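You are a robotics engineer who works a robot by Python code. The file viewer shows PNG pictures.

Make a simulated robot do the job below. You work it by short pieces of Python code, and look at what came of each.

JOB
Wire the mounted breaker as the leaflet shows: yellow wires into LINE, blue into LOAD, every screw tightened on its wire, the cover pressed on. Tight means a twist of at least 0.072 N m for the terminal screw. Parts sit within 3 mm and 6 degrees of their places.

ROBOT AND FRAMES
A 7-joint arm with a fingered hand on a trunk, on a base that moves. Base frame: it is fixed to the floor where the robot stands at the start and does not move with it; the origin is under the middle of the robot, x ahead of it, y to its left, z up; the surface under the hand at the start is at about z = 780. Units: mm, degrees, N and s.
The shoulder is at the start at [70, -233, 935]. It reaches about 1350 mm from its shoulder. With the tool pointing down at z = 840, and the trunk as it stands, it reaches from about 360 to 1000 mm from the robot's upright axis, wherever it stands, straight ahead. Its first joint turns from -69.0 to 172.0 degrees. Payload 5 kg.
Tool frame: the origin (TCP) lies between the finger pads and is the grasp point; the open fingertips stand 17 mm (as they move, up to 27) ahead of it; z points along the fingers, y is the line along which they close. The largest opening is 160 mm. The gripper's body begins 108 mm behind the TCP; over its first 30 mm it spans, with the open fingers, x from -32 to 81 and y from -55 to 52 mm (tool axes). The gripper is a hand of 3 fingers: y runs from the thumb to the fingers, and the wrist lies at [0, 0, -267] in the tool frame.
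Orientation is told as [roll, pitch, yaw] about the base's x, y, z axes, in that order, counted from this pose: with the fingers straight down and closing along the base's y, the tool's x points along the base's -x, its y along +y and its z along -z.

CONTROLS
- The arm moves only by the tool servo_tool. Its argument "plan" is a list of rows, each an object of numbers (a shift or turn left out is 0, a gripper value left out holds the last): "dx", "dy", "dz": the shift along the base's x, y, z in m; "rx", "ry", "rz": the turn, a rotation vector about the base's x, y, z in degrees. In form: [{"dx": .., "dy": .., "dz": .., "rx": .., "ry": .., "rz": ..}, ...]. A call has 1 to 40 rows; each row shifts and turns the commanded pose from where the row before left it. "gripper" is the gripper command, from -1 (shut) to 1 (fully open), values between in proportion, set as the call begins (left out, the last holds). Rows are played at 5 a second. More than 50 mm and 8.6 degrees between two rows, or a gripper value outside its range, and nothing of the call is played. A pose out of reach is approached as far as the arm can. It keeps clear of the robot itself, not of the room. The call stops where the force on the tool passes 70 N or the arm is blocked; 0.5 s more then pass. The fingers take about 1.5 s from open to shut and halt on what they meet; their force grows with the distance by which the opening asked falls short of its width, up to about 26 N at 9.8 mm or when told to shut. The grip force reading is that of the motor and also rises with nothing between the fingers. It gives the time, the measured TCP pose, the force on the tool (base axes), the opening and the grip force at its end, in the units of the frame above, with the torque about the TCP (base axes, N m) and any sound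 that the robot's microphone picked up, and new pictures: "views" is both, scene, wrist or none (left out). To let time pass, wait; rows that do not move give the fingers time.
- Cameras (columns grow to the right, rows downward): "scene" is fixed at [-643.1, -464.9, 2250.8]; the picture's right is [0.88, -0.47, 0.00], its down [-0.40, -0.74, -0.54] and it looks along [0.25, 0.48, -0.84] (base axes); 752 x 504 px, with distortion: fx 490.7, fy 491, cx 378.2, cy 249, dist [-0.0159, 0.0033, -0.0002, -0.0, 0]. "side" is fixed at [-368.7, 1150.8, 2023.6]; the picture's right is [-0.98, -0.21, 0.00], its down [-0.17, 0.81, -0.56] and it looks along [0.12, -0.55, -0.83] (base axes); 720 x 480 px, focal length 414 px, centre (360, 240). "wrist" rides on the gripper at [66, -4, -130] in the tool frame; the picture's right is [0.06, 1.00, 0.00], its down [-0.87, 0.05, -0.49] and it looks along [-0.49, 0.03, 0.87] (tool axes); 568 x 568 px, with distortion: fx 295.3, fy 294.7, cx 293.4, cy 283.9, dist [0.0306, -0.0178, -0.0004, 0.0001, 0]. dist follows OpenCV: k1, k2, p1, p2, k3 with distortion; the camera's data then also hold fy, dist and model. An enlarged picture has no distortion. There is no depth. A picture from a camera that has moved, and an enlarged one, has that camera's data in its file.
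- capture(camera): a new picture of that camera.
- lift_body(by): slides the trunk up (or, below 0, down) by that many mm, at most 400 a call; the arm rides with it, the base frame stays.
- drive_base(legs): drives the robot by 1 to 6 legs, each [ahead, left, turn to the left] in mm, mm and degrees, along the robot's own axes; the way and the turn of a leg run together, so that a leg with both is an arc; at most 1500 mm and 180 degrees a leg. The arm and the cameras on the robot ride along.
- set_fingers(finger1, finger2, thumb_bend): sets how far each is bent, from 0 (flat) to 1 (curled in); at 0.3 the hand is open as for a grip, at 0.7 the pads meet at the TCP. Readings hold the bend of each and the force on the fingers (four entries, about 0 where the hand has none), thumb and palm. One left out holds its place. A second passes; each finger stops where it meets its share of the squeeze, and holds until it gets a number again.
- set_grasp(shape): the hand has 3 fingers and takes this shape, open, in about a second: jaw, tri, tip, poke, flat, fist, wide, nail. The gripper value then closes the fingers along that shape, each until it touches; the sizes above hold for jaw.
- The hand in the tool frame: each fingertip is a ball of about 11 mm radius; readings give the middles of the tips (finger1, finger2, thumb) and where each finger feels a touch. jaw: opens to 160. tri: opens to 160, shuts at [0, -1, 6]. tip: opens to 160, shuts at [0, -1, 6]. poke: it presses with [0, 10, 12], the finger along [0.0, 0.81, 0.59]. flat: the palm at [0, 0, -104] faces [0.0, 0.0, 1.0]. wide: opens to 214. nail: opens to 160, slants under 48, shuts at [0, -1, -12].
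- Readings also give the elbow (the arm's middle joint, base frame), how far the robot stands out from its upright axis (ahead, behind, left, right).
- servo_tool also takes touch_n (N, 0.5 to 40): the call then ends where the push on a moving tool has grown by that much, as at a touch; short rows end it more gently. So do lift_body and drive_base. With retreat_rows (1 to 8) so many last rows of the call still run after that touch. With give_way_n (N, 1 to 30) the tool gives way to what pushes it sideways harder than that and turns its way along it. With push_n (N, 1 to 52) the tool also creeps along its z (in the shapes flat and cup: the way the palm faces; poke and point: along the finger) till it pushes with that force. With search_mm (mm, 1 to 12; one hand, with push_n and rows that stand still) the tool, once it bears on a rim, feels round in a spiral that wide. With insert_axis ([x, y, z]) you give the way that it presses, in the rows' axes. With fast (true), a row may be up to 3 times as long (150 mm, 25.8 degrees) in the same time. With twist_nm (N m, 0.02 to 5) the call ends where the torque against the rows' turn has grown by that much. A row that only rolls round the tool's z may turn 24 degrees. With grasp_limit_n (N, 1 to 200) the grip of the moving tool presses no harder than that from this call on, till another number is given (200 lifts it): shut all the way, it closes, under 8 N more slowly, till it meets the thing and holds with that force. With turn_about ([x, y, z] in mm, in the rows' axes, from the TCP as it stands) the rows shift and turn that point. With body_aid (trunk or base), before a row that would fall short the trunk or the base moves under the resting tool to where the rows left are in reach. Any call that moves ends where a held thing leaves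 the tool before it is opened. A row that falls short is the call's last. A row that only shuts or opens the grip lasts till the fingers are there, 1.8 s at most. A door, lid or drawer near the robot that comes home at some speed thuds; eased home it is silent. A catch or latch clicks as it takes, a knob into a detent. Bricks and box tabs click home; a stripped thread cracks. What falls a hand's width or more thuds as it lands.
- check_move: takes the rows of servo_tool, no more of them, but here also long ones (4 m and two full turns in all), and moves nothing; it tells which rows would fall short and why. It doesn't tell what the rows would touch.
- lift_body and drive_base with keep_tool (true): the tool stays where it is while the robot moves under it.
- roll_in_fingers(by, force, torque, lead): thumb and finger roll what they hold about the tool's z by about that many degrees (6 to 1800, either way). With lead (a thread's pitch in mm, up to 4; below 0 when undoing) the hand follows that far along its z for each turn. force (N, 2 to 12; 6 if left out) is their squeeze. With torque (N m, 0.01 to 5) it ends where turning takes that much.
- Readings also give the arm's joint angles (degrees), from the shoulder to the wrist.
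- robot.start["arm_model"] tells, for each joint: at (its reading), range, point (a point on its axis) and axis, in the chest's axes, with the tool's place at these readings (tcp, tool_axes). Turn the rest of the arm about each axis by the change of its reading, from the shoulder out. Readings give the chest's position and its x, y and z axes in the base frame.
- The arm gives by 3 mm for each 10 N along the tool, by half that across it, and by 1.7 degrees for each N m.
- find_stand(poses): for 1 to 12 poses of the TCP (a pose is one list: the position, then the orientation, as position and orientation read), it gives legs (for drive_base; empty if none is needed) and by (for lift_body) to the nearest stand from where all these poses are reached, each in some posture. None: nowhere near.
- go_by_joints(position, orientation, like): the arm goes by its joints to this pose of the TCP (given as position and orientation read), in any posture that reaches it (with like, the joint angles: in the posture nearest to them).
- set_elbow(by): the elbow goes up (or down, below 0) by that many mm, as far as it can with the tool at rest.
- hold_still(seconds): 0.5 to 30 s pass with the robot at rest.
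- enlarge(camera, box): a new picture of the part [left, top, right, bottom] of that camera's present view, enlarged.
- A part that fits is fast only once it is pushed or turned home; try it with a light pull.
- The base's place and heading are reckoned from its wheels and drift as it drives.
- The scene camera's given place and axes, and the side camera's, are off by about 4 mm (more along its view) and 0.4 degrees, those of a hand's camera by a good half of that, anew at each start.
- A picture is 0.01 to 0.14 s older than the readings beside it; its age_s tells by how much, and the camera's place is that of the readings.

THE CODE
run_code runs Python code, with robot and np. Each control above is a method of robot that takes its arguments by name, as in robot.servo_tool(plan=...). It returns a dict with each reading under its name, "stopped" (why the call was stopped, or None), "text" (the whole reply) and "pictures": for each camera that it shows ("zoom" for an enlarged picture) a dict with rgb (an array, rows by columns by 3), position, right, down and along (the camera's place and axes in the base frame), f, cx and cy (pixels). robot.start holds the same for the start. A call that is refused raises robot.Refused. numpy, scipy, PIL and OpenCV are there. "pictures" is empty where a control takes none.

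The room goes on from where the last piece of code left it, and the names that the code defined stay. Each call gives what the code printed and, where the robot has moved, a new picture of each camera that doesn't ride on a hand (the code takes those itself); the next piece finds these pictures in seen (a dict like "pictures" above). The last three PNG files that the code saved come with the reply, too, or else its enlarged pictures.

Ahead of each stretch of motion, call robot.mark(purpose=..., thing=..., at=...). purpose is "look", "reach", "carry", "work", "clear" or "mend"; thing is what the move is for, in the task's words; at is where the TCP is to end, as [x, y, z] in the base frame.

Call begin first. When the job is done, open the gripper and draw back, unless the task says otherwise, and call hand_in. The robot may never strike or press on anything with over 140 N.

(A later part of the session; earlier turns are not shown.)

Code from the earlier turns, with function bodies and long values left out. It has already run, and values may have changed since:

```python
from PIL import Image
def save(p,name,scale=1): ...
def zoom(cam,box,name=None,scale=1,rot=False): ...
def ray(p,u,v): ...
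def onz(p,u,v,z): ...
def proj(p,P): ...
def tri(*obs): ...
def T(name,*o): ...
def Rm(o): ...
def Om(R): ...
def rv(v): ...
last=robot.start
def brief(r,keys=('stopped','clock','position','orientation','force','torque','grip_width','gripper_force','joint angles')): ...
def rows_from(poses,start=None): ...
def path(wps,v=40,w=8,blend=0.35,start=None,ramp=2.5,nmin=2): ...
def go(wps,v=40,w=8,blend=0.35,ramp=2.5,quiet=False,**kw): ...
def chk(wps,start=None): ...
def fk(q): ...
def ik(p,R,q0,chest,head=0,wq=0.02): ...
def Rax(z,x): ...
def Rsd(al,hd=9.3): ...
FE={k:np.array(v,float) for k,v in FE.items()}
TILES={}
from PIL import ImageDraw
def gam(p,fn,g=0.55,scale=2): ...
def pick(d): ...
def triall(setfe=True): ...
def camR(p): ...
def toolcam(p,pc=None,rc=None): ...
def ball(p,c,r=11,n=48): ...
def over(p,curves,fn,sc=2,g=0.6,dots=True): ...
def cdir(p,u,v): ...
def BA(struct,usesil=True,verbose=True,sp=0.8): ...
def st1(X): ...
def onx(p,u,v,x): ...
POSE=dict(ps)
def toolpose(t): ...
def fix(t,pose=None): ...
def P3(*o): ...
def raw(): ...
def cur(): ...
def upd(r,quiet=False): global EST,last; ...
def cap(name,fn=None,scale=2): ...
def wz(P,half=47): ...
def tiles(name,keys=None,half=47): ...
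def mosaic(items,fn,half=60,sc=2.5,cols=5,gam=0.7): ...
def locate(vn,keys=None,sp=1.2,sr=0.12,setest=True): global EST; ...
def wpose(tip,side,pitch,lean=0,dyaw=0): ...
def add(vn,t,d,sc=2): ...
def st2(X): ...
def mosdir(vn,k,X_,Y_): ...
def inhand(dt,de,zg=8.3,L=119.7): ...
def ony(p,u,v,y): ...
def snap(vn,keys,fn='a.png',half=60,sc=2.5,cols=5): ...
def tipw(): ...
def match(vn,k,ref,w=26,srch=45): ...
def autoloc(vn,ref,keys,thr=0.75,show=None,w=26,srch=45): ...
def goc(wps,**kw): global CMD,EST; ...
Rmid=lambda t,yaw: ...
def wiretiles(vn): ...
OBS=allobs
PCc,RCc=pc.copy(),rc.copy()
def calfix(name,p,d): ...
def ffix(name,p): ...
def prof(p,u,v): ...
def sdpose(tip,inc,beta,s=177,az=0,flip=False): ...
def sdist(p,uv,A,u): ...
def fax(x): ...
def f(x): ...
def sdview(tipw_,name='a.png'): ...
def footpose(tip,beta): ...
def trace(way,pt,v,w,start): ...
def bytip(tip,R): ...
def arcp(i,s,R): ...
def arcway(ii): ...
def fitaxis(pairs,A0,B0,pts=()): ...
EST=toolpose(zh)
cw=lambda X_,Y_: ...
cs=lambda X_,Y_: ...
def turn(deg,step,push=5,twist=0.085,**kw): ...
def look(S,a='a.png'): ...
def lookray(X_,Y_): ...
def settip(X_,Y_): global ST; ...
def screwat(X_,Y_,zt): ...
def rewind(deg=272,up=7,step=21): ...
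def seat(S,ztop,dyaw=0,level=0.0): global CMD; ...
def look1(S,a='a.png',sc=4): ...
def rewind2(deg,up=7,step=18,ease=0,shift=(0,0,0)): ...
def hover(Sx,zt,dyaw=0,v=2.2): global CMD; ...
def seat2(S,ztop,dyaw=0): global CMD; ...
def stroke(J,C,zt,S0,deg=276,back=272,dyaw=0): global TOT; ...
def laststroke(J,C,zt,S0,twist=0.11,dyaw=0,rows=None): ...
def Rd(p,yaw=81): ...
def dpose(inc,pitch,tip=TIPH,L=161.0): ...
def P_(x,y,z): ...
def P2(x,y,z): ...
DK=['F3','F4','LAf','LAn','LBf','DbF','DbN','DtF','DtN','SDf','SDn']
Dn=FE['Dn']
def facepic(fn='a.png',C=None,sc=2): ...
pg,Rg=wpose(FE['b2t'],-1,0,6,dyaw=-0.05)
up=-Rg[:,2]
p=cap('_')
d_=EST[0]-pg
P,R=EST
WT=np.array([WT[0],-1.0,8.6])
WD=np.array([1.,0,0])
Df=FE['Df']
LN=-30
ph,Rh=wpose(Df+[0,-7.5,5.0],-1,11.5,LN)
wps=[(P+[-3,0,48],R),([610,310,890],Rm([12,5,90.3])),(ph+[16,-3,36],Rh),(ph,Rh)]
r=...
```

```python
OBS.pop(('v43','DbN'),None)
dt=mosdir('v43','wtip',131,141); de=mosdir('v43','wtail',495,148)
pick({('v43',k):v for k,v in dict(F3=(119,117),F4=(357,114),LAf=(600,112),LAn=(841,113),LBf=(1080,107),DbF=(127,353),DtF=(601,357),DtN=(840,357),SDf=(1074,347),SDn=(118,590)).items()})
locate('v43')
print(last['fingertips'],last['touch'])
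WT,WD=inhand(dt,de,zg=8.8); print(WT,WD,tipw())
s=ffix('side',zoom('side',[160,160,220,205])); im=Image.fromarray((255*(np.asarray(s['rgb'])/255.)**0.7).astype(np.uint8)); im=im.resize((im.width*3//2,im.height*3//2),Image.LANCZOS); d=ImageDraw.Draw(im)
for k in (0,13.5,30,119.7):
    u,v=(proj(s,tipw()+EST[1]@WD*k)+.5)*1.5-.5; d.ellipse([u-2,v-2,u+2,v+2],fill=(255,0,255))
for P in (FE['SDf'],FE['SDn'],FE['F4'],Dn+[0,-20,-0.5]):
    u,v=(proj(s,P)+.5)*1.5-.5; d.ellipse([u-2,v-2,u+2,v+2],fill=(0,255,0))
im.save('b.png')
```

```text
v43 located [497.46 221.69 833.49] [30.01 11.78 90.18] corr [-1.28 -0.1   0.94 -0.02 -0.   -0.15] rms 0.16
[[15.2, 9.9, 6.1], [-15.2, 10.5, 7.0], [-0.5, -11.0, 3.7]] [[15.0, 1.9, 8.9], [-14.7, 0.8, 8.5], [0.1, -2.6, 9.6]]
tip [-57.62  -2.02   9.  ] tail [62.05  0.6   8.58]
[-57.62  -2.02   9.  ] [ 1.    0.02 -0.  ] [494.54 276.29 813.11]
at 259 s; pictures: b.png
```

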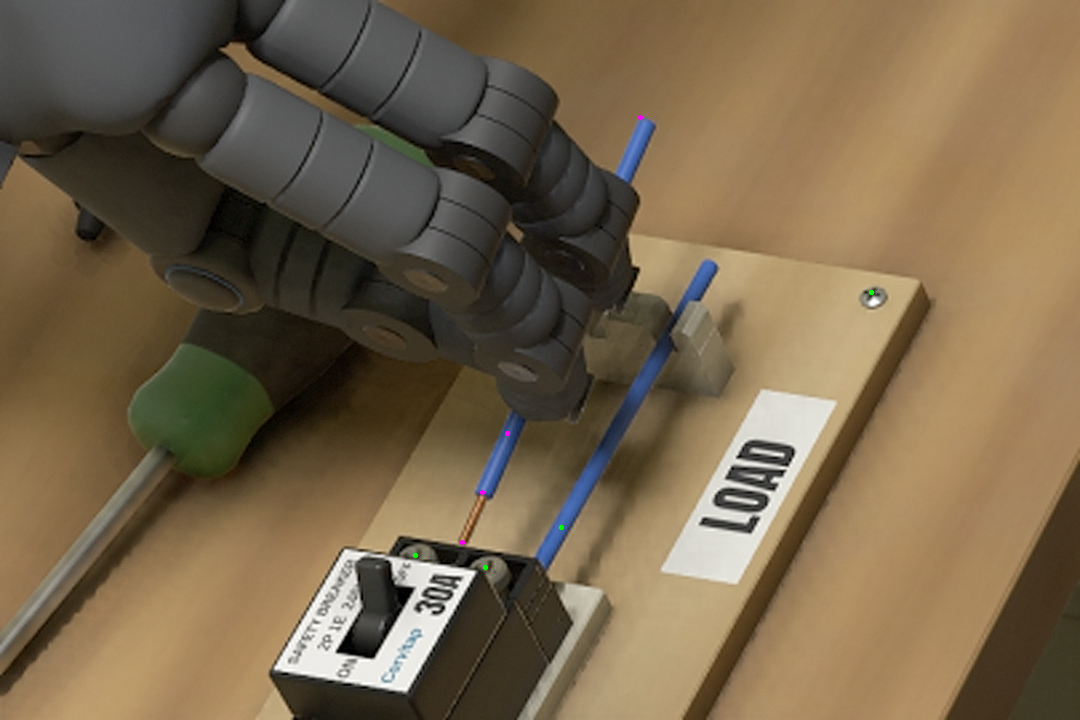

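```python
CMD=EST
r=goc([wpose(Df+[0,-4.5,0.8],-1,11.3,LN),wpose(Df+[0,-1.5,-0.1],-1,11,LN)],v=2.2,w=2,blend=0.4,ramp=1.5)
DK2=[k for k in DK if k!='DbN']
autoloc('v44','v43',DK2)
print('tip',tipw()); t=facepic()
```

```text
stopped=None | clock=261.0 | position=[501.1, 227.4, 826.5] | orientation=[29.8, 10.0, 91.4] | force=[-0.1, 0.9, 0.3] | torque=[0.02, 0.03, -0.02] | grip_width=0.1 | gripper_force=8.2 | joint angles=[138.6, 22.1, -130.2, 114.3, -68.5, 63.2, -2.1]
   est [501.03 228.24 826.92] [30.02 10.02 91.32] cam-tcp [-0.14  1.67  0.85]
{'F3': 0.99, 'F4': 1.0, 'LAf': 0.93, 'LAn': 0.99, 'LBf': 1.0, 'DbF': 1.0, 'DtF': 0.95, 'DtN': 1.0, 'SDf': 0.98, 'SDn': 0.98}
v44 located [500.89 227.22 827.05] [30.   10.03 91.21] corr [-0.13 -1.01  0.13 -0.01 -0.03 -0.1 ] rms 0.19
tip [496.98 282.36 808.34]
at 261 s; pictures: scene, side, a.png
```

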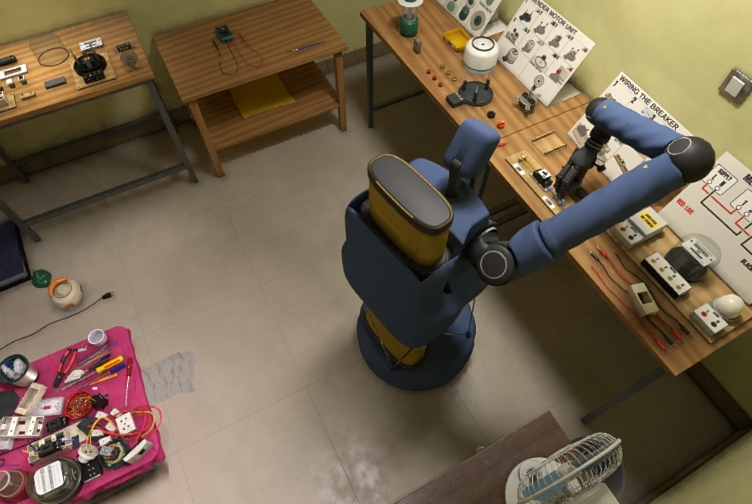

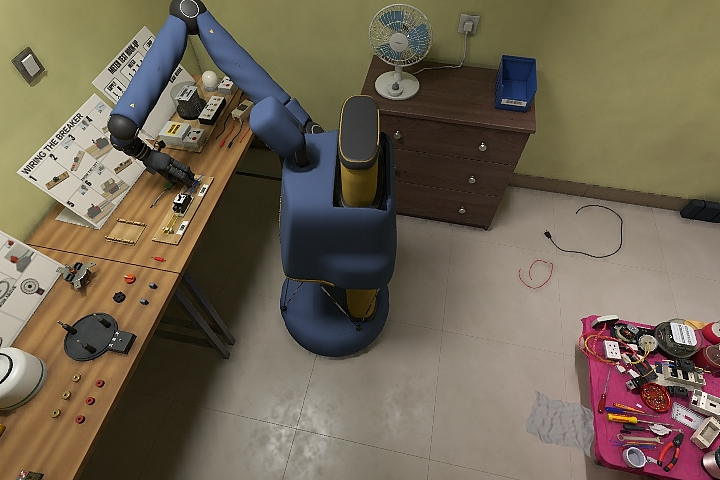

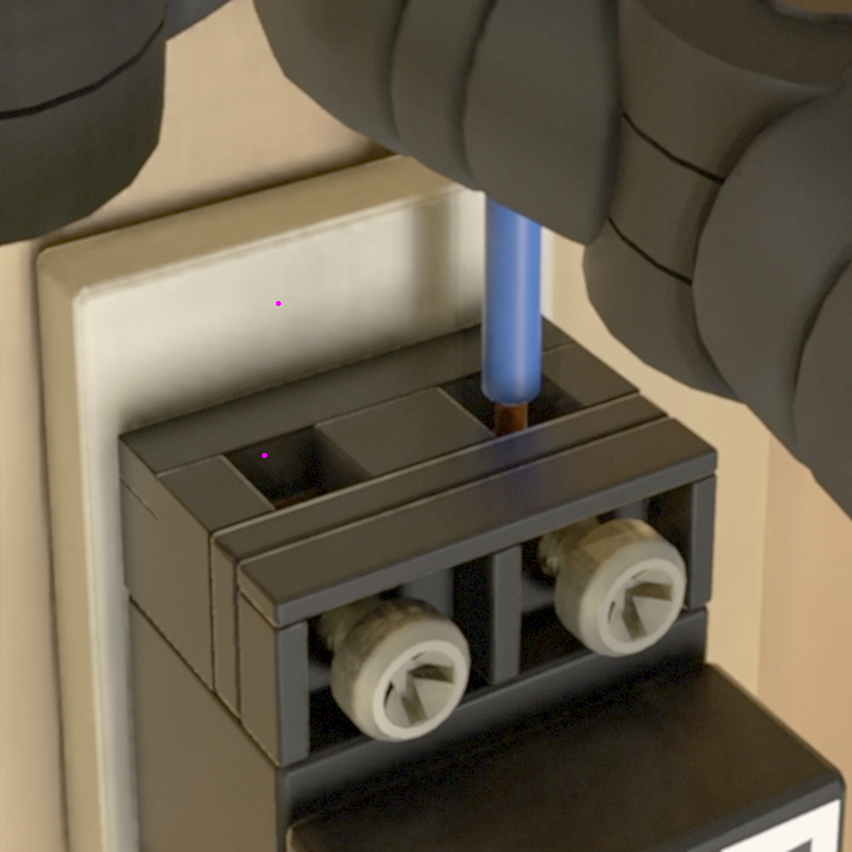

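```python
print(last['text'])
p=cap('_'); Image.fromarray((255*(np.asarray(p['rgb'])/255.)**0.7).astype(np.uint8)).resize((1136,1136),Image.LANCZOS).save('a.png')
s=ffix('side',zoom('side',[160,160,220,205])); im=Image.fromarray((255*(np.asarray(s['rgb'])/255.)**0.7).astype(np.uint8)); im=im.resize((im.width*3//2,im.height*3//2),Image.LANCZOS); im.save('b.png')
```

```text
clock: 261.0
position: [501.1, 227.4, 826.5]
orientation: [29.8, 10.0, 91.4]
force: [-0.1, 0.9, 0.3]
torque: [0.02, 0.03, -0.02]
grip_width: 0.1
gripper_force: 8.2
shape: jaw
bend: [0.72, 0.72, 0.71]
finger forces: [0.0, 0.1, 0.1, 0.1, 0.1, 0.1]
fingertips: [[15.2, 6.4, 5.5], [-15.3, 5.7, 4.8], [0.6, -6.6, 3.0]]
joint angles: [138.6, 22.1, -130.2, 114.3, -68.5, 63.2, -2.1]
elbow: [455.3, -73.8, 1315.7]
joints allow a turn about the tool's z of: [170.0, -170.0]
trunk travel left (down, up): [-324.0, 616.0]
robot x, y, heading: [-57.4, 255.6, 10.4]
stands out: [738.0, 280.0, 280.0, 515.0]
chest position: [-48.6, 253.5, 932.9]
chest axes: [[0.9836, 0.1805, -0.004], [-0.1805, 0.9836, 0.0029], [0.0045, -0.0021, 1.0]]
at 261 s; pictures: a.png, b.png
```

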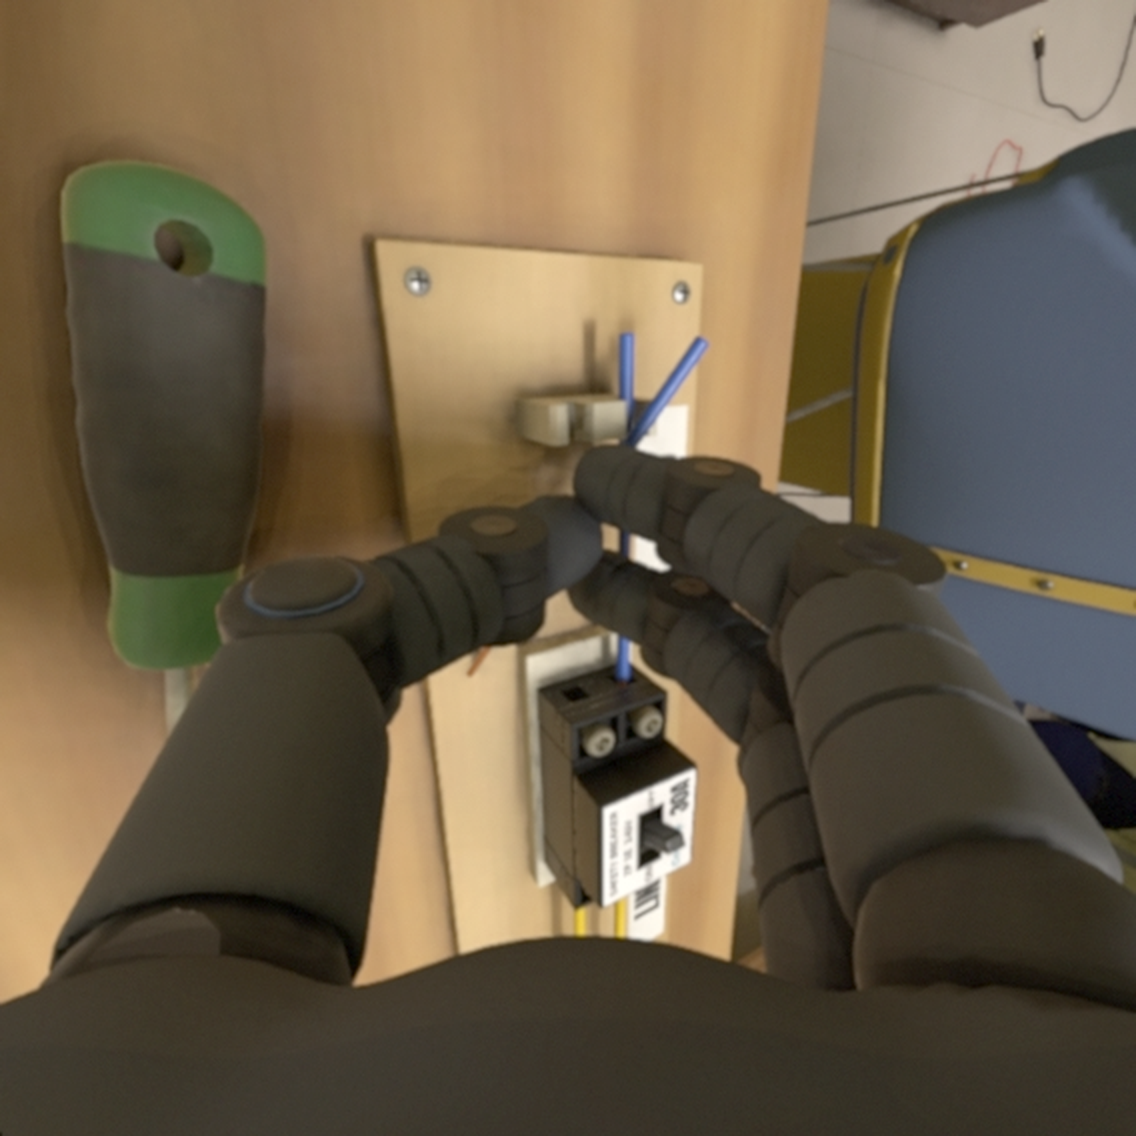

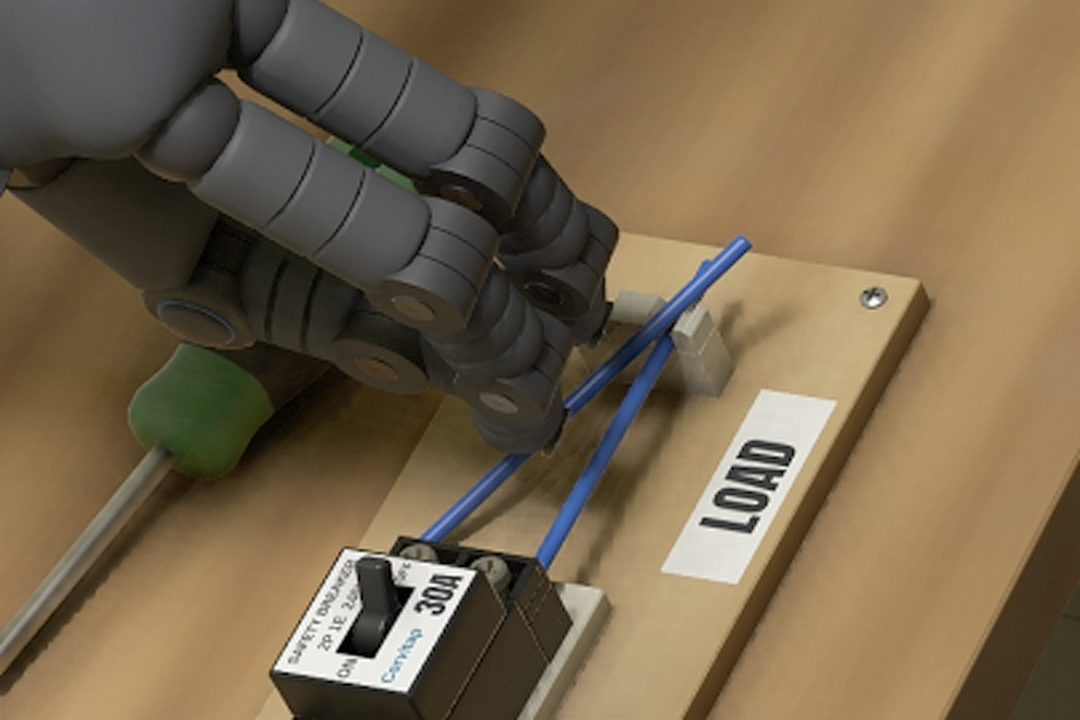

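```python
pw=fix(p,EST)
tip_=onz(pw,471/2,673/2,791.6); print('tip',tip_)
def tri2(r1,r2):
    A=np.zeros((3,3));b=np.zeros(3)
    for o,d in(r1,r2):
        d=d/np.linalg.norm(d);M=np.eye(3)-np.outer(d,d);A+=M;b+=M@o
    x=np.linalg.solve(A,b); return x,[np.linalg.norm(np.cross(x-o,d/np.linalg.norm(d))) for o,d in(r1,r2)]
r1=ray(pw,703/2,341/2); r2=ray(s,(745-2)/1.5,(241-4)/1.5)
print(r1,r2)
if not isinstance(r1,tuple): r1=(pw['position'],r1); r2=(s['position'],r2)
tail_,e=tri2(r1,r2); print(tail_,e,np.linalg.norm(tail_-tip_))
FE['ft']=tip_;FE['fe']=tail_;FE['te']=np.array([477,176.8,808.4])
for k in('ft','fe','te'): TILES['v44'][k]=wz(FE[k])
mosaic([('v44',k) for k in('ft','fe','te')],'c.png',half=75,sc=2)
tc=wz(np.array([478,198,812.]),47); Image.fromarray((255*(np.asarray(tc['rgb'])/255.)**0.7).astype(np.uint8)).resize((700,700),Image.LANCZOS).save('b.png')
```

```text
tip [522.73 276.05 791.6 ]
(array([572.48, 180.16, 951.98]), array([-0.65, -0.01, -0.76])) (array([-369.93, 1151.06, 2026.04]), array([ 0.47, -0.55, -0.68]))
[462.81 178.56 823.23] [np.float64(0.02736291145334816), np.float64(0.027362911453243773)] 118.726460042241
at 261 s; pictures: c.png, b.png
```

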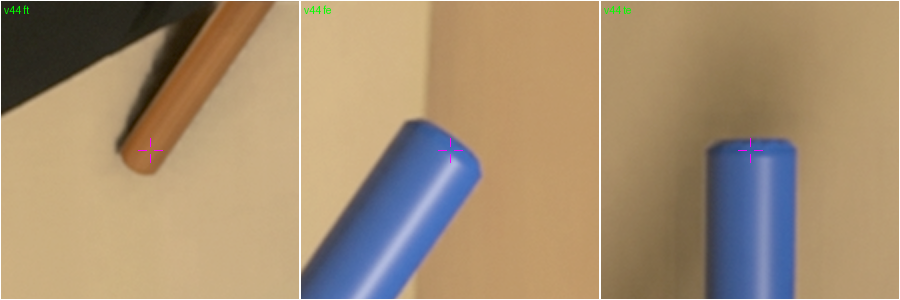

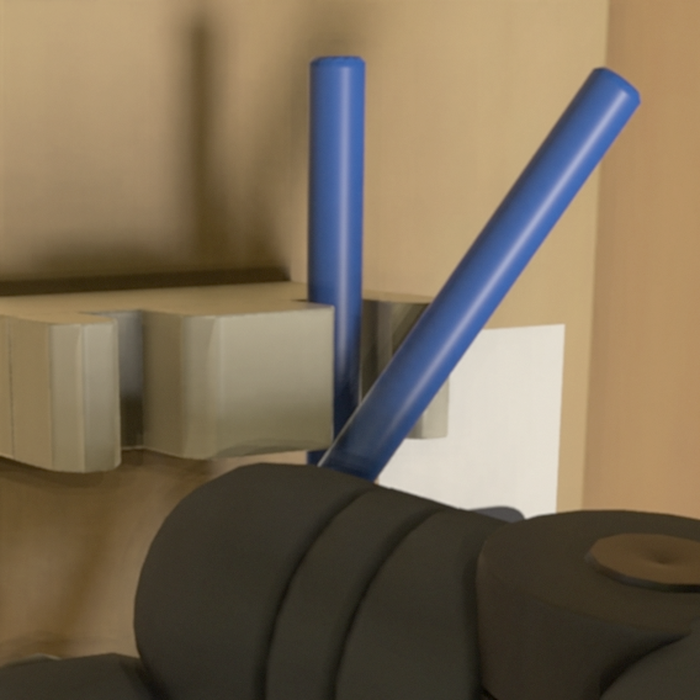

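```python
pick({('v44','ft'):(139,160),('v44','fe'):(447,147)})
def rayv(vn,k):
    P,R=POSE[vn]; d=R@RCc@cdir(TILES[vn][k],*OBS[(vn,k)]); return P+R@PCc,d/np.linalg.norm(d)
o,d=rayv('v44','ft'); ft=o+d*(791.6-o[2])/d[2]
o,d=rayv('v44','fe'); 
ts=np.linspace(120,220,2001); k=np.argmin([abs(np.linalg.norm(o+d*t-ft)-119.7)+ (10 if (o+d*t)[2]<812 else 0) for t in ts]); fe=o+d*ts[k]
print(ft,fe,tail_)
OBS.pop(('v44','ft'));OBS.pop(('v44','fe'))
tq=toolcam(p,PCc,RCc)
def onx(c,u,v,x):
    o,d=ray(c,u,v); return o+d*(x-o[0])/d[0]
for nm,(u,v),x in [('f1 dist',(711,468),28),('f2 dist',(688,585),-2),('th dist',(492,525),13),('f1 prox',(868,546),29),('th prox',(305,586),15)]:
    print(nm,onx(tq,u/2,v/2,x).round(1))
s2=ffix('side',zoom('side',[184,176,200,192])); W=s2['rgb'].shape; print(W)
im=Image.fromarray((255*(np.asarray(s2['rgb'])/255.)**0.5).astype(np.uint8)); sc_=900/im.width; im=im.resize((900,900),Image.BICUBIC); d=ImageDraw.Draw(im)
P,R=EST
off=np.array([2,4])/1.5*(60/720)*(W[1]/16)
for c in last['fingertips'][:2]:
    c=np.array(c); u,v=(proj(s2,P+R@c)+off+.5)*sc_; rr=11/np.linalg.norm(P+R@c-s2['position'])*s2['f']*sc_; d.ellipse([u-rr,v-rr,u+rr,v+rr],outline=(255,0,255))
    pts=[c+[sx*6,y,z] for sx,y,z in[(-1,0,13),(1,0,13),(1,8,9),(-1,8,9),(-1,0,13)]]
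    d.line([tuple((proj(s2,P+R@q_)+off+.5)*sc_) for q_ in pts],fill=(0,255,0))
im.save('a.png')
```

```text
[523.36 276.45 791.6 ] [461.58 178.41 821.57] [462.81 178.56 823.23]
f1 dist [ 28.   24.8 -15.7]
f2 dist [ -2.   24.6 -13.9]
th dist [ 13.  -21.2 -18.2]
f1 prox [ 29.   43.1 -51. ]
th prox [ 15.  -47.8 -49.7]
(480, 720, 3)
at 261 s; pictures: a.png
```

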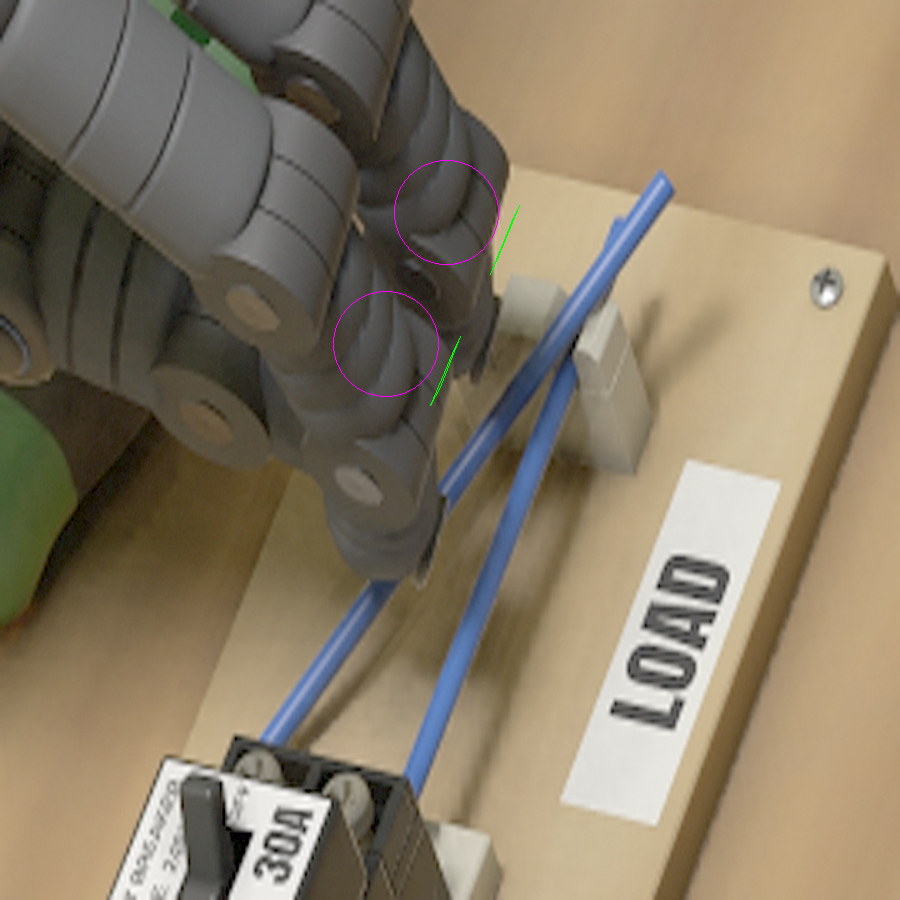

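```python
s2=ffix('side',zoom('side',[180,176,204,192])); W=s2['rgb'].shape; sc_=1.6
im=Image.fromarray((255*(np.asarray(s2['rgb'])/255.)**0.5).astype(np.uint8)).resize((1152,768),Image.BICUBIC); d=ImageDraw.Draw(im)
u,v=(proj(s2,FE['F4'])+.5)*sc_; d.ellipse([u-2,v-2,u+2,v+2],fill=(0,255,0)); u,v=(proj(s2,fe)+.5)*sc_; d.ellipse([u-2,v-2,u+2,v+2],fill=(0,255,0))
off=np.array([2,4])/1.5*(s2['f']/s['f'])
for c in last['fingertips'][:2]:
    c=np.array(c); u,v=(proj(s2,P+R@c)+off+.5)*sc_; rr=11/np.linalg.norm(P+R@c-s2['position'])*s2['f']*sc_; d.ellipse([u-rr,v-rr,u+rr,v+rr],outline=(255,0,255))
    pts=[c+[sx*6,y,z] for sx,y,z in[(-1,2,13),(1,2,13),(1,11,4),(-1,11,4),(-1,2,13)]]
    d.line([tuple((proj(s2,P+R@q_)+off+.5)*sc_) for q_ in pts],fill=(0,255,0))
im.save('a.png')
sc2=ffix('scene',zoom('scene',[545,170,590,200])); Image.fromarray((255*(np.asarray(sc2['rgb'])/255.)**0.5).astype(np.uint8)).save('b.png')
```

```text
at 261 s; pictures: a.png, b.png
```

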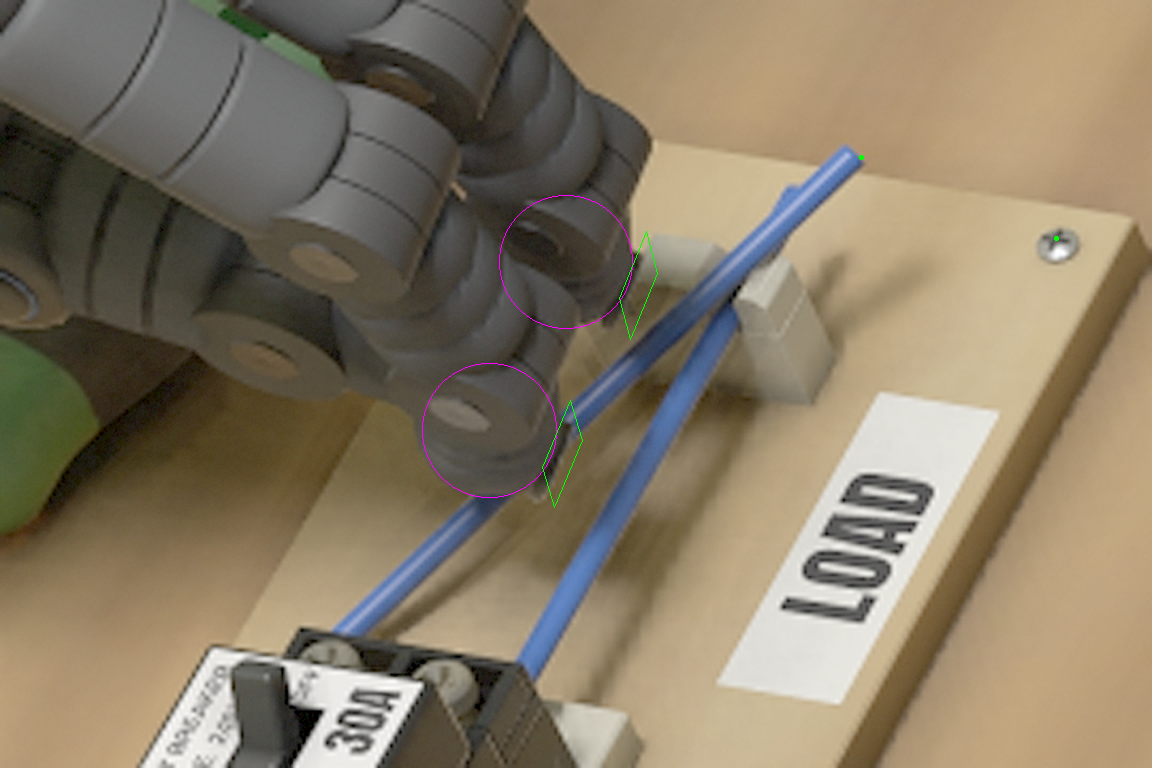

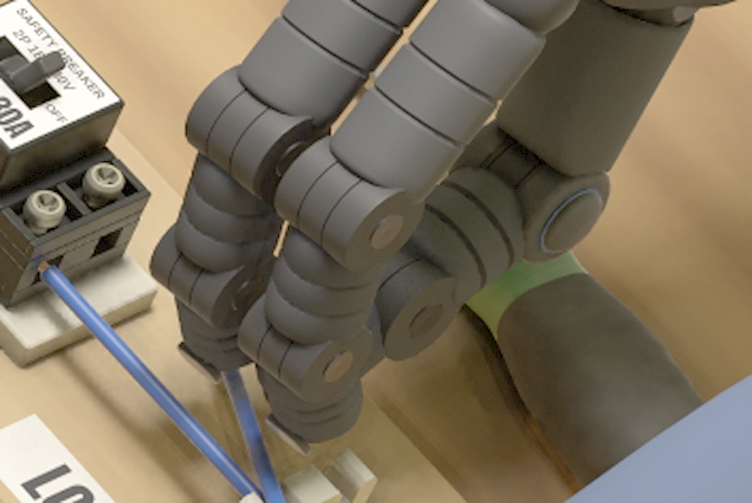

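```python
fe=np.array([462.6,178.5,822.9])
def digits(gap=8.0):
    """spheres (centre, radius, name) in the tool frame"""
    out=[]; h=11+gap/2
    for nm,x,sg,cz,dj,pj in(('f1',15,1,6.5,(18.0,-21.5),(37,-56)),('f2',-15,1,6.5,(18.0,-21.5),(37,-56)),('th',0,-1,5.0,(15.5,-21.2),(41,-52))):
        c=np.array([x,sg*h-0.5,cz]); j=c+[0,sg*dj[0],dj[1]]; p2=c+[0,sg*pj[0],pj[1]]
        for t in np.linspace(0,1,8): out.append((c+(j-c)*t,11 if nm!='th' else 11.5,nm))
        for t in np.linspace(0,1,6): out.append((j+(p2-j)*t,13,nm+'m'))
        for t in np.linspace(0,1,7):
            for xx in(-7,-3.5,0,3.5,7): out.append((c+[xx,sg*(2.5+9*t),12.3-11*t],0.5,nm+'n'))
    return np.array([o[0] for o in out]),np.array([o[1] for o in out]),[o[2] for o in out]
def boxd(X,lo,hi):
    q=np.maximum(np.array(lo)-X,X-np.array(hi)); return np.linalg.norm(np.maximum(q,0),axis=1)+np.minimum(q.max(1),0)
def segd(X,a,b):
    a=np.array(a,float);b=np.array(b,float);t=np.clip((X-a)@(b-a)/((b-a)@(b-a)),0,1); return np.linalg.norm(X-a-t[:,None]*(b-a),axis=1)
OBST={'nb':lambda X:segd(X,(476.9,176.8,808.4),(476.6,283.6,808.4))-2.05,'board':lambda X:boxd(X,(435,155,770),(536,486,790.5)),'clip':lambda X:boxd(X,(469,193.6,790),(502.8,203.5,813)),
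 'plate':lambda X:boxd(X,(465.5,272,790),(505.8,369,797.5)),'brk':lambda X:boxd(X,(467.7,283.6,790),(503.5,357.8,826)),'drv':lambda X:segd(X,(574,152,796.5),(594,248,792))-16.5}
def clear(P,R,gap=8.0,det=False):
    C,rad,nm=digits(gap); X=P+C@R.T; res={}
    for k,f in OBST.items():
        d=f(X)-rad; i=np.argmin(d); res[k]=(round(float(d[i]),1),nm[i])
    return res if det else min(v[0] for v in res.values())
def gpose(tip,tail,s,lean,zw=7.0,dp=0,yw=-0.5):
    x=(tail-tip)/np.linalg.norm(tail-tip); R=Rax(np.cross(x,np.cross([0,0,-1],x)),x); R=rv(x*lean)@R; R=rv(R[:,1]*dp)@R
    return tip+x*s-R@np.array([0,yw,zw]),R
print(Om(gpose(ft,fe,60,-30)[1]))
for name,(a,b) in {'now':(ft,fe),'pushed':(ft,ft+(np.array([495.5,203.5,814.3])-ft)/np.linalg.norm(np.array([495.5,203.5,814.3])-ft)*119.7)}.items():
    res=[]
    for s_ in range(40,106,2):
        for ln in range(-50,30,3):
            P_,R_=gpose(a,b,s_,ln); res.append((clear(P_,R_,7.0),s_,ln))
    res.sort(reverse=True); print(name)
    for c,s_,ln in res[:8]: print('  ',c,s_,ln,clear(*gpose(a,b,s_,ln),7.0,True))
    best={}
    for c,s_,ln in res: best.setdefault(s_,(c,ln))
    print(sorted(best.items()))
```

```text
[30.   15.19 58.19]
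now
   -1.0 102 -2 {'nb': (-1.0, 'f2'), 'board': (10.8, 'f2n'), 'clip': (-1.0, 'f2'), 'plate': (47.6, 'f2m'), 'brk': (44.7, 'f2m'), 'drv': (56.9, 'thm')}
   -1.2 102 -5 {'nb': (-0.8, 'th'), 'board': (11.6, 'f2n'), 'clip': (-1.2, 'th'), 'plate': (48.6, 'f2m'), 'brk': (45.4, 'f2m'), 'drv': (54.0, 'thm')}
   -1.3 102 1 {'nb': (-1.3, 'f2'), 'board': (9.9, 'f2n'), 'clip': (-1.3, 'f2'), 'plate': (46.6, 'f2m'), 'brk': (44.0, 'f2m'), 'drv': (59.7, 'thm')}
   -1.5 104 -8 {'nb': (-1.5, 'th'), 'board': (13.1, 'f2n'), 'clip': (-1.5, 'f2'), 'plate': (51.4, 'f2m'), 'brk': (48.0, 'f2m'), 'drv': (51.5, 'thm')}
   -1.5 102 -8 {'nb': (-1.4, 'th'), 'board': (12.6, 'f2n'), 'clip': (-1.5, 'th'), 'plate': (49.7, 'f2'), 'brk': (46.1, 'f2m'), 'drv': (50.7, 'thm')}
   -1.6 102 4 {'nb': (-1.6, 'f2'), 'board': (9.1, 'f2n'), 'clip': (-1.5, 'f2'), 'plate': (45.6, 'f2m'), 'brk': (43.5, 'f2m'), 'drv': (62.2, 'thm')}
   -1.6 64 -32 {'nb': (-1.6, 'f2n'), 'board': (-1.6, 'thn'), 'clip': (-1.2, 'th'), 'plate': (19.2, 'f2n'), 'brk': (20.6, 'f2m'), 'drv': (7.9, 'thm')}
   -1.8 104 -5 {'nb': (-0.8, 'th'), 'board': (12.2, 'f2n'), 'clip': (-1.8, 'f2'), 'plate': (50.3, 'f2m'), 'brk': (47.3, 'f2m'), 'drv': (54.8, 'thm')}
[(40, (-5.1, -17)), (42, (-5.3, -20)), (44, (-5.3, -23)), (46, (-5.3, -26)), (48, (-5.3, -26)), (50, (-4.8, -29)), (52, (-4.5, -29)), (54, (-4.2, -32)), (56, (-3.7, -32)), (58, (-3.2, -32)), (60, (-2.6, -32)), (62, (-2.1, -32)), (64, (-1.6, -32)), (66, (-2.4, -23)), (68, (-4.0, -20)), (70, (-5.5, -14)), (72, (-6.8, -11)), (74, (-8.1, -8)), (76, (-8.4, 28)), (78, (-8.2, 28)), (80, (-8.4, 28)), (82, (-8.5, 28)), (84, (-8.2, 28)), (86, (-8.5, 28)), (88, (-8.5, 28)), (90, (-7.9, -2)), (92, (-7.0, 1)), (94, (-5.9, 1)), (96, (-4.9, 1)), (98, (-3.6, 1)), (100, (-2.4, 1)), (102, (-1.0, -2)), (104, (-1.5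, -8))]
pushed
   1.9 104 -41 {'nb': (5.7, 'f2n'), 'board': (9.5, 'thn'), 'clip': (1.9, 'f2'), 'plate': (63.6, 'f2n'), 'brk': (65.2, 'f2m'), 'drv': (2.2, 'thm')}
   1.4 104 -38 {'nb': (4.7, 'f2n'), 'board': (9.8, 'thn'), 'clip': (1.4, 'f2'), 'plate': (63.4, 'f2'), 'brk': (64.5, 'f2m'), 'drv': (5.9, 'thm')}
   1.4 102 -41 {'nb': (5.1, 'f2n'), 'board': (8.9, 'thn'), 'clip': (1.4, 'f2'), 'plate': (61.7, 'f2n'), 'brk': (63.4, 'f2m'), 'drv': (1.7, 'thm')}
   1.1 100 -41 {'nb': (4.6, 'f2n'), 'board': (8.4, 'thn'), 'clip': (1.2, 'f2'), 'plate': (59.8, 'f2n'), 'brk': (61.5, 'f2m'), 'drv': (1.1, 'thm')}
   0.9 102 -38 {'nb': (4.1, 'f2n'), 'board': (9.3, 'thn'), 'clip': (0.9, 'f2'), 'plate': (61.5, 'f2'), 'brk': (62.7, 'f2m'), 'drv': (5.3, 'thm')}
   0.8 104 -35 {'nb': (3.7, 'f2n'), 'board': (10.2, 'thn'), 'clip': (0.8, 'f2'), 'plate': (63.2, 'f2'), 'brk': (63.8, 'f2m'), 'drv': (9.6, 'thm')}
   0.7 100 -38 {'nb': (3.6, 'f2n'), 'board': (8.7, 'thn'), 'clip': (0.7, 'f2'), 'plate': (59.7, 'f2'), 'brk': (60.8, 'f2m'), 'drv': (4.8, 'thm')}
   0.3 102 -35 {'nb': (3.1, 'f2n'), 'board': (9.7, 'thn'), 'clip': (0.3, 'f2'), 'plate': (61.3, 'f2'), 'brk': (62.0, 'f2m'), 'drv': (9.0, 'thm')}
[(40, (-3.0, -11)), (42, (-2.5, -11)), (44, (-1.9, -11)), (46, (-1.3, -11)), (48, (-0.8, -11)), (50, (-0.9, -14)), (52, (-1.1, -17)), (54, (-1.2, -20)), (56, (-1.5, -17)), (58, (-1.2, -26)), (60, (-0.7, -26)), (62, (-0.6, -29)), (64, (-0.1, -29)), (66, (0.0, -32)), (68, (-0.8, -29)), (70, (-1.6, -26)), (72, (-2.5, -23)), (74, (-3.0, -17)), (76, (-3.5, -14)), (78, (-4.1, -8)), (80, (-4.8, -11)), (82, (-4.9, -5)), (84, (-4.7, 1)), (86, (-4.7, 1)), (88, (-4.7, 1)), (90, (-4.5, 1)), (92, (-4.1, -5)), (94, (-3.1, -8)), (96, (-1.8, -35)), (98, (-0.0, -38)), (100, (1.1, -41)), (102, (1.4, -41)), (104, (1.9, -41))]
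at 261 s; pictures: none, as the robot has not moved
```

```python
from scipy.optimize import minimize
def gp2(x,zw=7.5):
    s_,ln,dp,dy,yw=x; P_,R_=gpose(ft,fe,s_,ln,zw,dp,yw); c=ft+(fe-ft)/np.linalg.norm(fe-ft)*s_; Rz_=rv(R_[:,2]*dy); return c+Rz_@(P_-c),Rz_@R_
def clear2(P,R,gap):
    C,rad,nm=digits(gap); X=P+C@R.T; res={k:float((f(X)-rad).min()) for k,f in OBST.items()}; res['wire']=float((segd(X,ft,fe)-2.05-rad).min()); return res
out=[]
for s_ in np.arange(60,69,1.):
  for ln in np.arange(-40,-22,2.):
    for dp in(-3,0,3):
      for dy in(-3,0,3):
        for yw in(-0.5,0.5,1.5):
            c=clear2(*gp2((s_,ln,dp,dy,yw)),7.0); out.append((round(min(min(v for k,v in c.items() if k!='wire'),c['wire']+0.3),2),s_,ln,dp,dy,yw,{k:round(v,1) for k,v in c.items() if v<3}))
out.sort(key=lambda t:-t[0])
for o_ in out[:6]: print(o_)
print([o_ for o_ in out if o_[3]==0][:4])
print([o_ for o_ in out if o_[3]==0 and o_[4]==0][:3])
```

```text
(-1.06, np.float64(63.0), np.float64(-28.0), 3, 3, -0.5, {'nb': -1.1, 'board': -0.8, 'clip': -0.3, 'wire': 0.6})
(-1.17, np.float64(63.0), np.float64(-30.0), 3, 3, -0.5, {'nb': -1.0, 'board': -1.2, 'clip': -0.5, 'wire': 0.6})
(-1.18, np.float64(63.0), np.float64(-30.0), 0, 3, -0.5, {'nb': -1.2, 'board': -1.0, 'clip': -0.9, 'wire': 0.7})
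(-1.26, np.float64(64.0), np.float64(-30.0), 0, 0, -0.5, {'nb': -1.3, 'board': -0.9, 'clip': -1.0, 'wire': 1.2})
(-1.29, np.float64(64.0), np.float64(-26.0), 3, 3, -0.5, {'nb': -1.3, 'board': -0.2, 'clip': -1.1, 'wire': 0.6})
(-1.37, np.float64(62.0), np.float64(-28.0), 3, 3, -0.5, {'nb': -1.4, 'board': -1.1, 'clip': 0.6, 'wire': 0.6})
[(-1.18, np.float64(63.0), np.float64(-30.0), 0, 3, -0.5, {'nb': -1.2, 'board': -1.0, 'clip': -0.9, 'wire': 0.7}), (-1.26, np.float64(64.0), np.float64(-30.0), 0, 0, -0.5, {'nb': -1.3, 'board': -0.9, 'clip': -1.0, 'wire': 1.2}), (-1.37, np.float64(63.0), np.float64(-30.0), 0, 0, -0.5, {'nb': -1.4, 'board': -1.1, 'clip': 0.0, 'wire': 1.2}), (-1.38, np.float64(63.0), np.float64(-32.0), 0, 3, -0.5, {'nb': -0.8, 'board': -1.4, 'clip': -1.1, 'wire': 0.7})]
[(-1.26, np.float64(64.0), np.float64(-30.0), 0, 0, -0.5, {'nb': -1.3, 'board': -0.9, 'clip': -1.0, 'wire': 1.2}), (-1.37, np.float64(63.0), np.float64(-30.0), 0, 0, -0.5, {'nb': -1.4, 'board': -1.1, 'clip': 0.0, 'wire': 1.2}), (-1.44, np.float64(63.0), np.float64(-32.0), 0, 0, -0.5, {'nb': -1.1, 'board': -1.4, 'clip': -0.2, 'wire': 1.2})]
at 261 s; pictures: none, as the robot has not moved
```

```python
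pg,Rg=gp2((63,-30,0,0,-0.5)); print(pg,Om(Rg))
P,R=EST
Rmid=rv([0,0,-10])@R
wps=[(P+[0,0,13],R),((P+pg)/2+[0,0,20],rv([0,0,8])@Rg),(pg+[0,0,13],Rg)]
r=chk(wps+[(pg,Rg)])
# clearance along the way, to the fixed things and the fallen wire
rows=path(wps,7,5,0.45,ramp=2); p_,R_=P.copy(),R.copy(); m=[]
for w in rows:
    p_=p_+np.array([w.get('dx',0),w.get('dy',0),w.get('dz',0)])*1000; R_=rv([w.get('rx',0),w.get('ry',0),w.get('rz',0)])@R_
    c=clear2(p_,R_,7.0); m.append((round(min(c.values()),1),min(c,key=c.get)))
print(m)
for dz in (12,9,6,4,2,0): print(dz,{k:round(v,1) for k,v in clear2(pg+[0,0,dz],Rg,7.0).items() if v<5})
```

```text
[495.06 224.54 814.62] [30.   15.19 58.19]
every row is in reach
fingertips at the last pose, as now bent (base frame): [[481.0, 216.0, 817.0], [496.0, 241.0, 809.0], [499.0, 221.0, 808.0]]
[(6.0, 'nb'), (9.1, 'wire'), (12.1, 'wire'), (12.3, 'clip'), (11.4, 'clip'), (10.7, 'clip'), (10.1, 'clip'), (9.3, 'clip'), (4.8, 'clip'), (2.1, 'clip'), (1.1, 'clip')]
12 {'clip': 0.8, 'wire': 1.7}
9 {'nb': 2.8, 'clip': 0.2, 'wire': 0.7}
6 {'nb': 0.1, 'board': 4.9, 'clip': 0.0, 'wire': 0.3}
4 {'nb': -1.3, 'board': 2.9, 'clip': 0.0, 'wire': 0.3}
2 {'nb': -1.2, 'board': 0.9, 'clip': 0.0, 'wire': 0.6}
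0 {'nb': -1.4, 'board': -1.1, 'clip': 0.0, 'wire': 1.2}
at 261 s; pictures: scene, side
```

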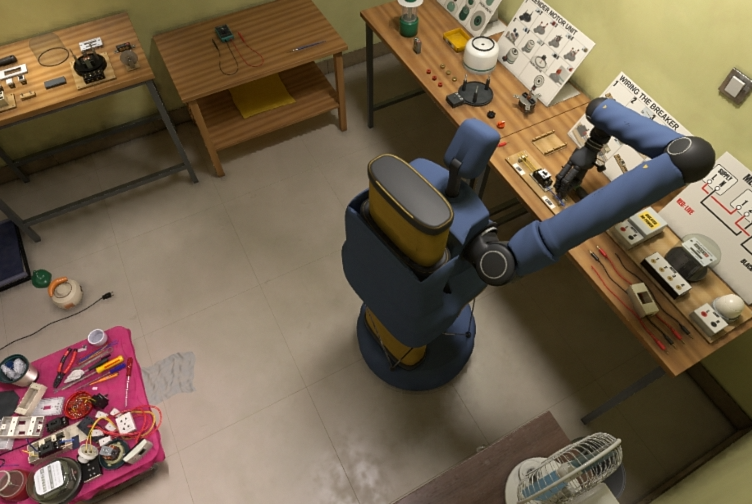

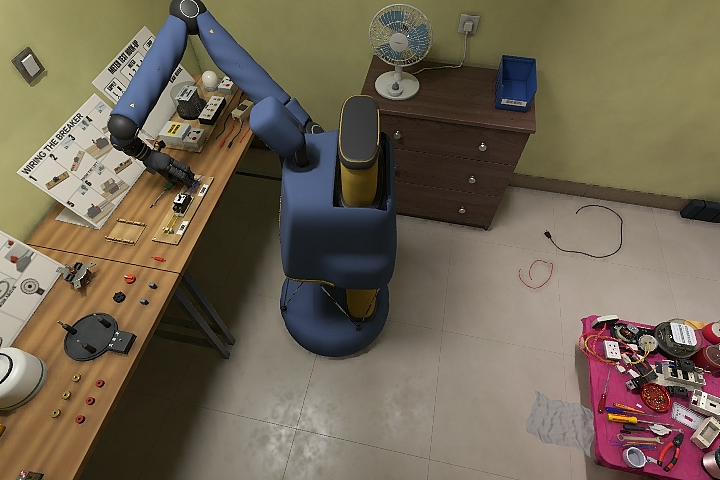

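```python
for dz in (18,15,12,9,6,4,2,0):
    best=max(((min(clear2(pg+[dx,dy,dz],Rg,7.0).values())-0.08*np.hypot(dx,dy),dx,dy) for dx in np.arange(-3,8,.5) for dy in np.arange(-2,7,.5)))
    print(dz,np.round(best,1),{k:round(v,1) for k,v in clear2(pg+[best[1],best[2],dz],Rg,7.0).items() if v<4})
hov=pg+[3.5,3,16]
print({k:round(v,1) for k,v in clear2(hov,Rg,7.0).items() if v<8})
robot.mark(purpose='mend',thing='second blue wire',at=[495,225,815])
wps=[(P+[0,0,13],R),((P+hov)/2+[0,1,13],rv([0,0,8])@Rg),(hov,Rg)]
r=go(wps,v=7,w=5,blend=0.45,ramp=2,gripper=-0.9); CMD=(hov,Rg)
autoloc('v45',['v43','v44'],DK2+['F3'],show='b.png')
for k in('ft','fe'): FE[k]={'ft':ft,'fe':fe}[k]; TILES['v45'][k]=wz(FE[k])
mosaic([('v45',k) for k in('ft','fe')],'c.png',half=75,sc=2)
p=cap('_'); Image.fromarray((255*(np.asarray(p['rgb'])/255.)**0.7).astype(np.uint8)).resize((852,852),Image.LANCZOS).save('a.png'); print(r['fingertips'])
```

```text
18 [8.4 7.5 5. ] {}
15 [6.9 7.5 4.5] {}
12 [5.8 7.5 3.5] {}
9 [5.1 7.5 3. ] {}
6 [3.6 6.  2. ] {}
4 [2.2 4.5 1.5] {'nb': 2.6, 'board': 2.9, 'clip': 3.3, 'wire': 2.7}
2 [0.3 5.  1. ] {'nb': 0.7, 'board': 0.9, 'clip': 3.1, 'wire': 0.7}
0 [-1.4  0.   0. ] {'nb': -1.4, 'board': -1.1, 'clip': 0.0, 'wire': 1.2}
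{'clip': 5.7, 'wire': 5.5}
stopped=None | clock=263.6 | position=[501.0, 227.7, 829.9] | orientation=[30.1, 15.2, 58.8] | force=[0.6, 0.3, -0.2] | torque=[-0.03, 0.01, 0.0] | grip_width=7.9 | gripper_force=0.1 | joint angles=[132.7, 34.7, -121.6, 115.6, -66.6, 61.7, 35.0]
   est [500.44 228.12 829.45] [30.25 15.33 58.64] cam-tcp [-1.12  0.84 -0.9 ]
{'F3': 0.89, 'F4': 0.98, 'LAf': 0.83, 'LAn': 0.74, 'LBf': 0.98, 'DbF': 0.98, 'DtF': 0.74, 'DtN': 0.86, 'SDf': 0.41, 'SDn': 0.46}
v45 located [499.51 227.96 830.96] [30.3  15.26 58.39] corr [-0.93 -0.16  1.52  0.08 -0.   -0.26] rms 2.05
[[15.2, 13.5, 6.1], [-15.2, 14.5, 5.7], [-0.1, -15.1, 4.9]]
at 264 s; pictures: scene, side, b.png, c.png, a.png
```

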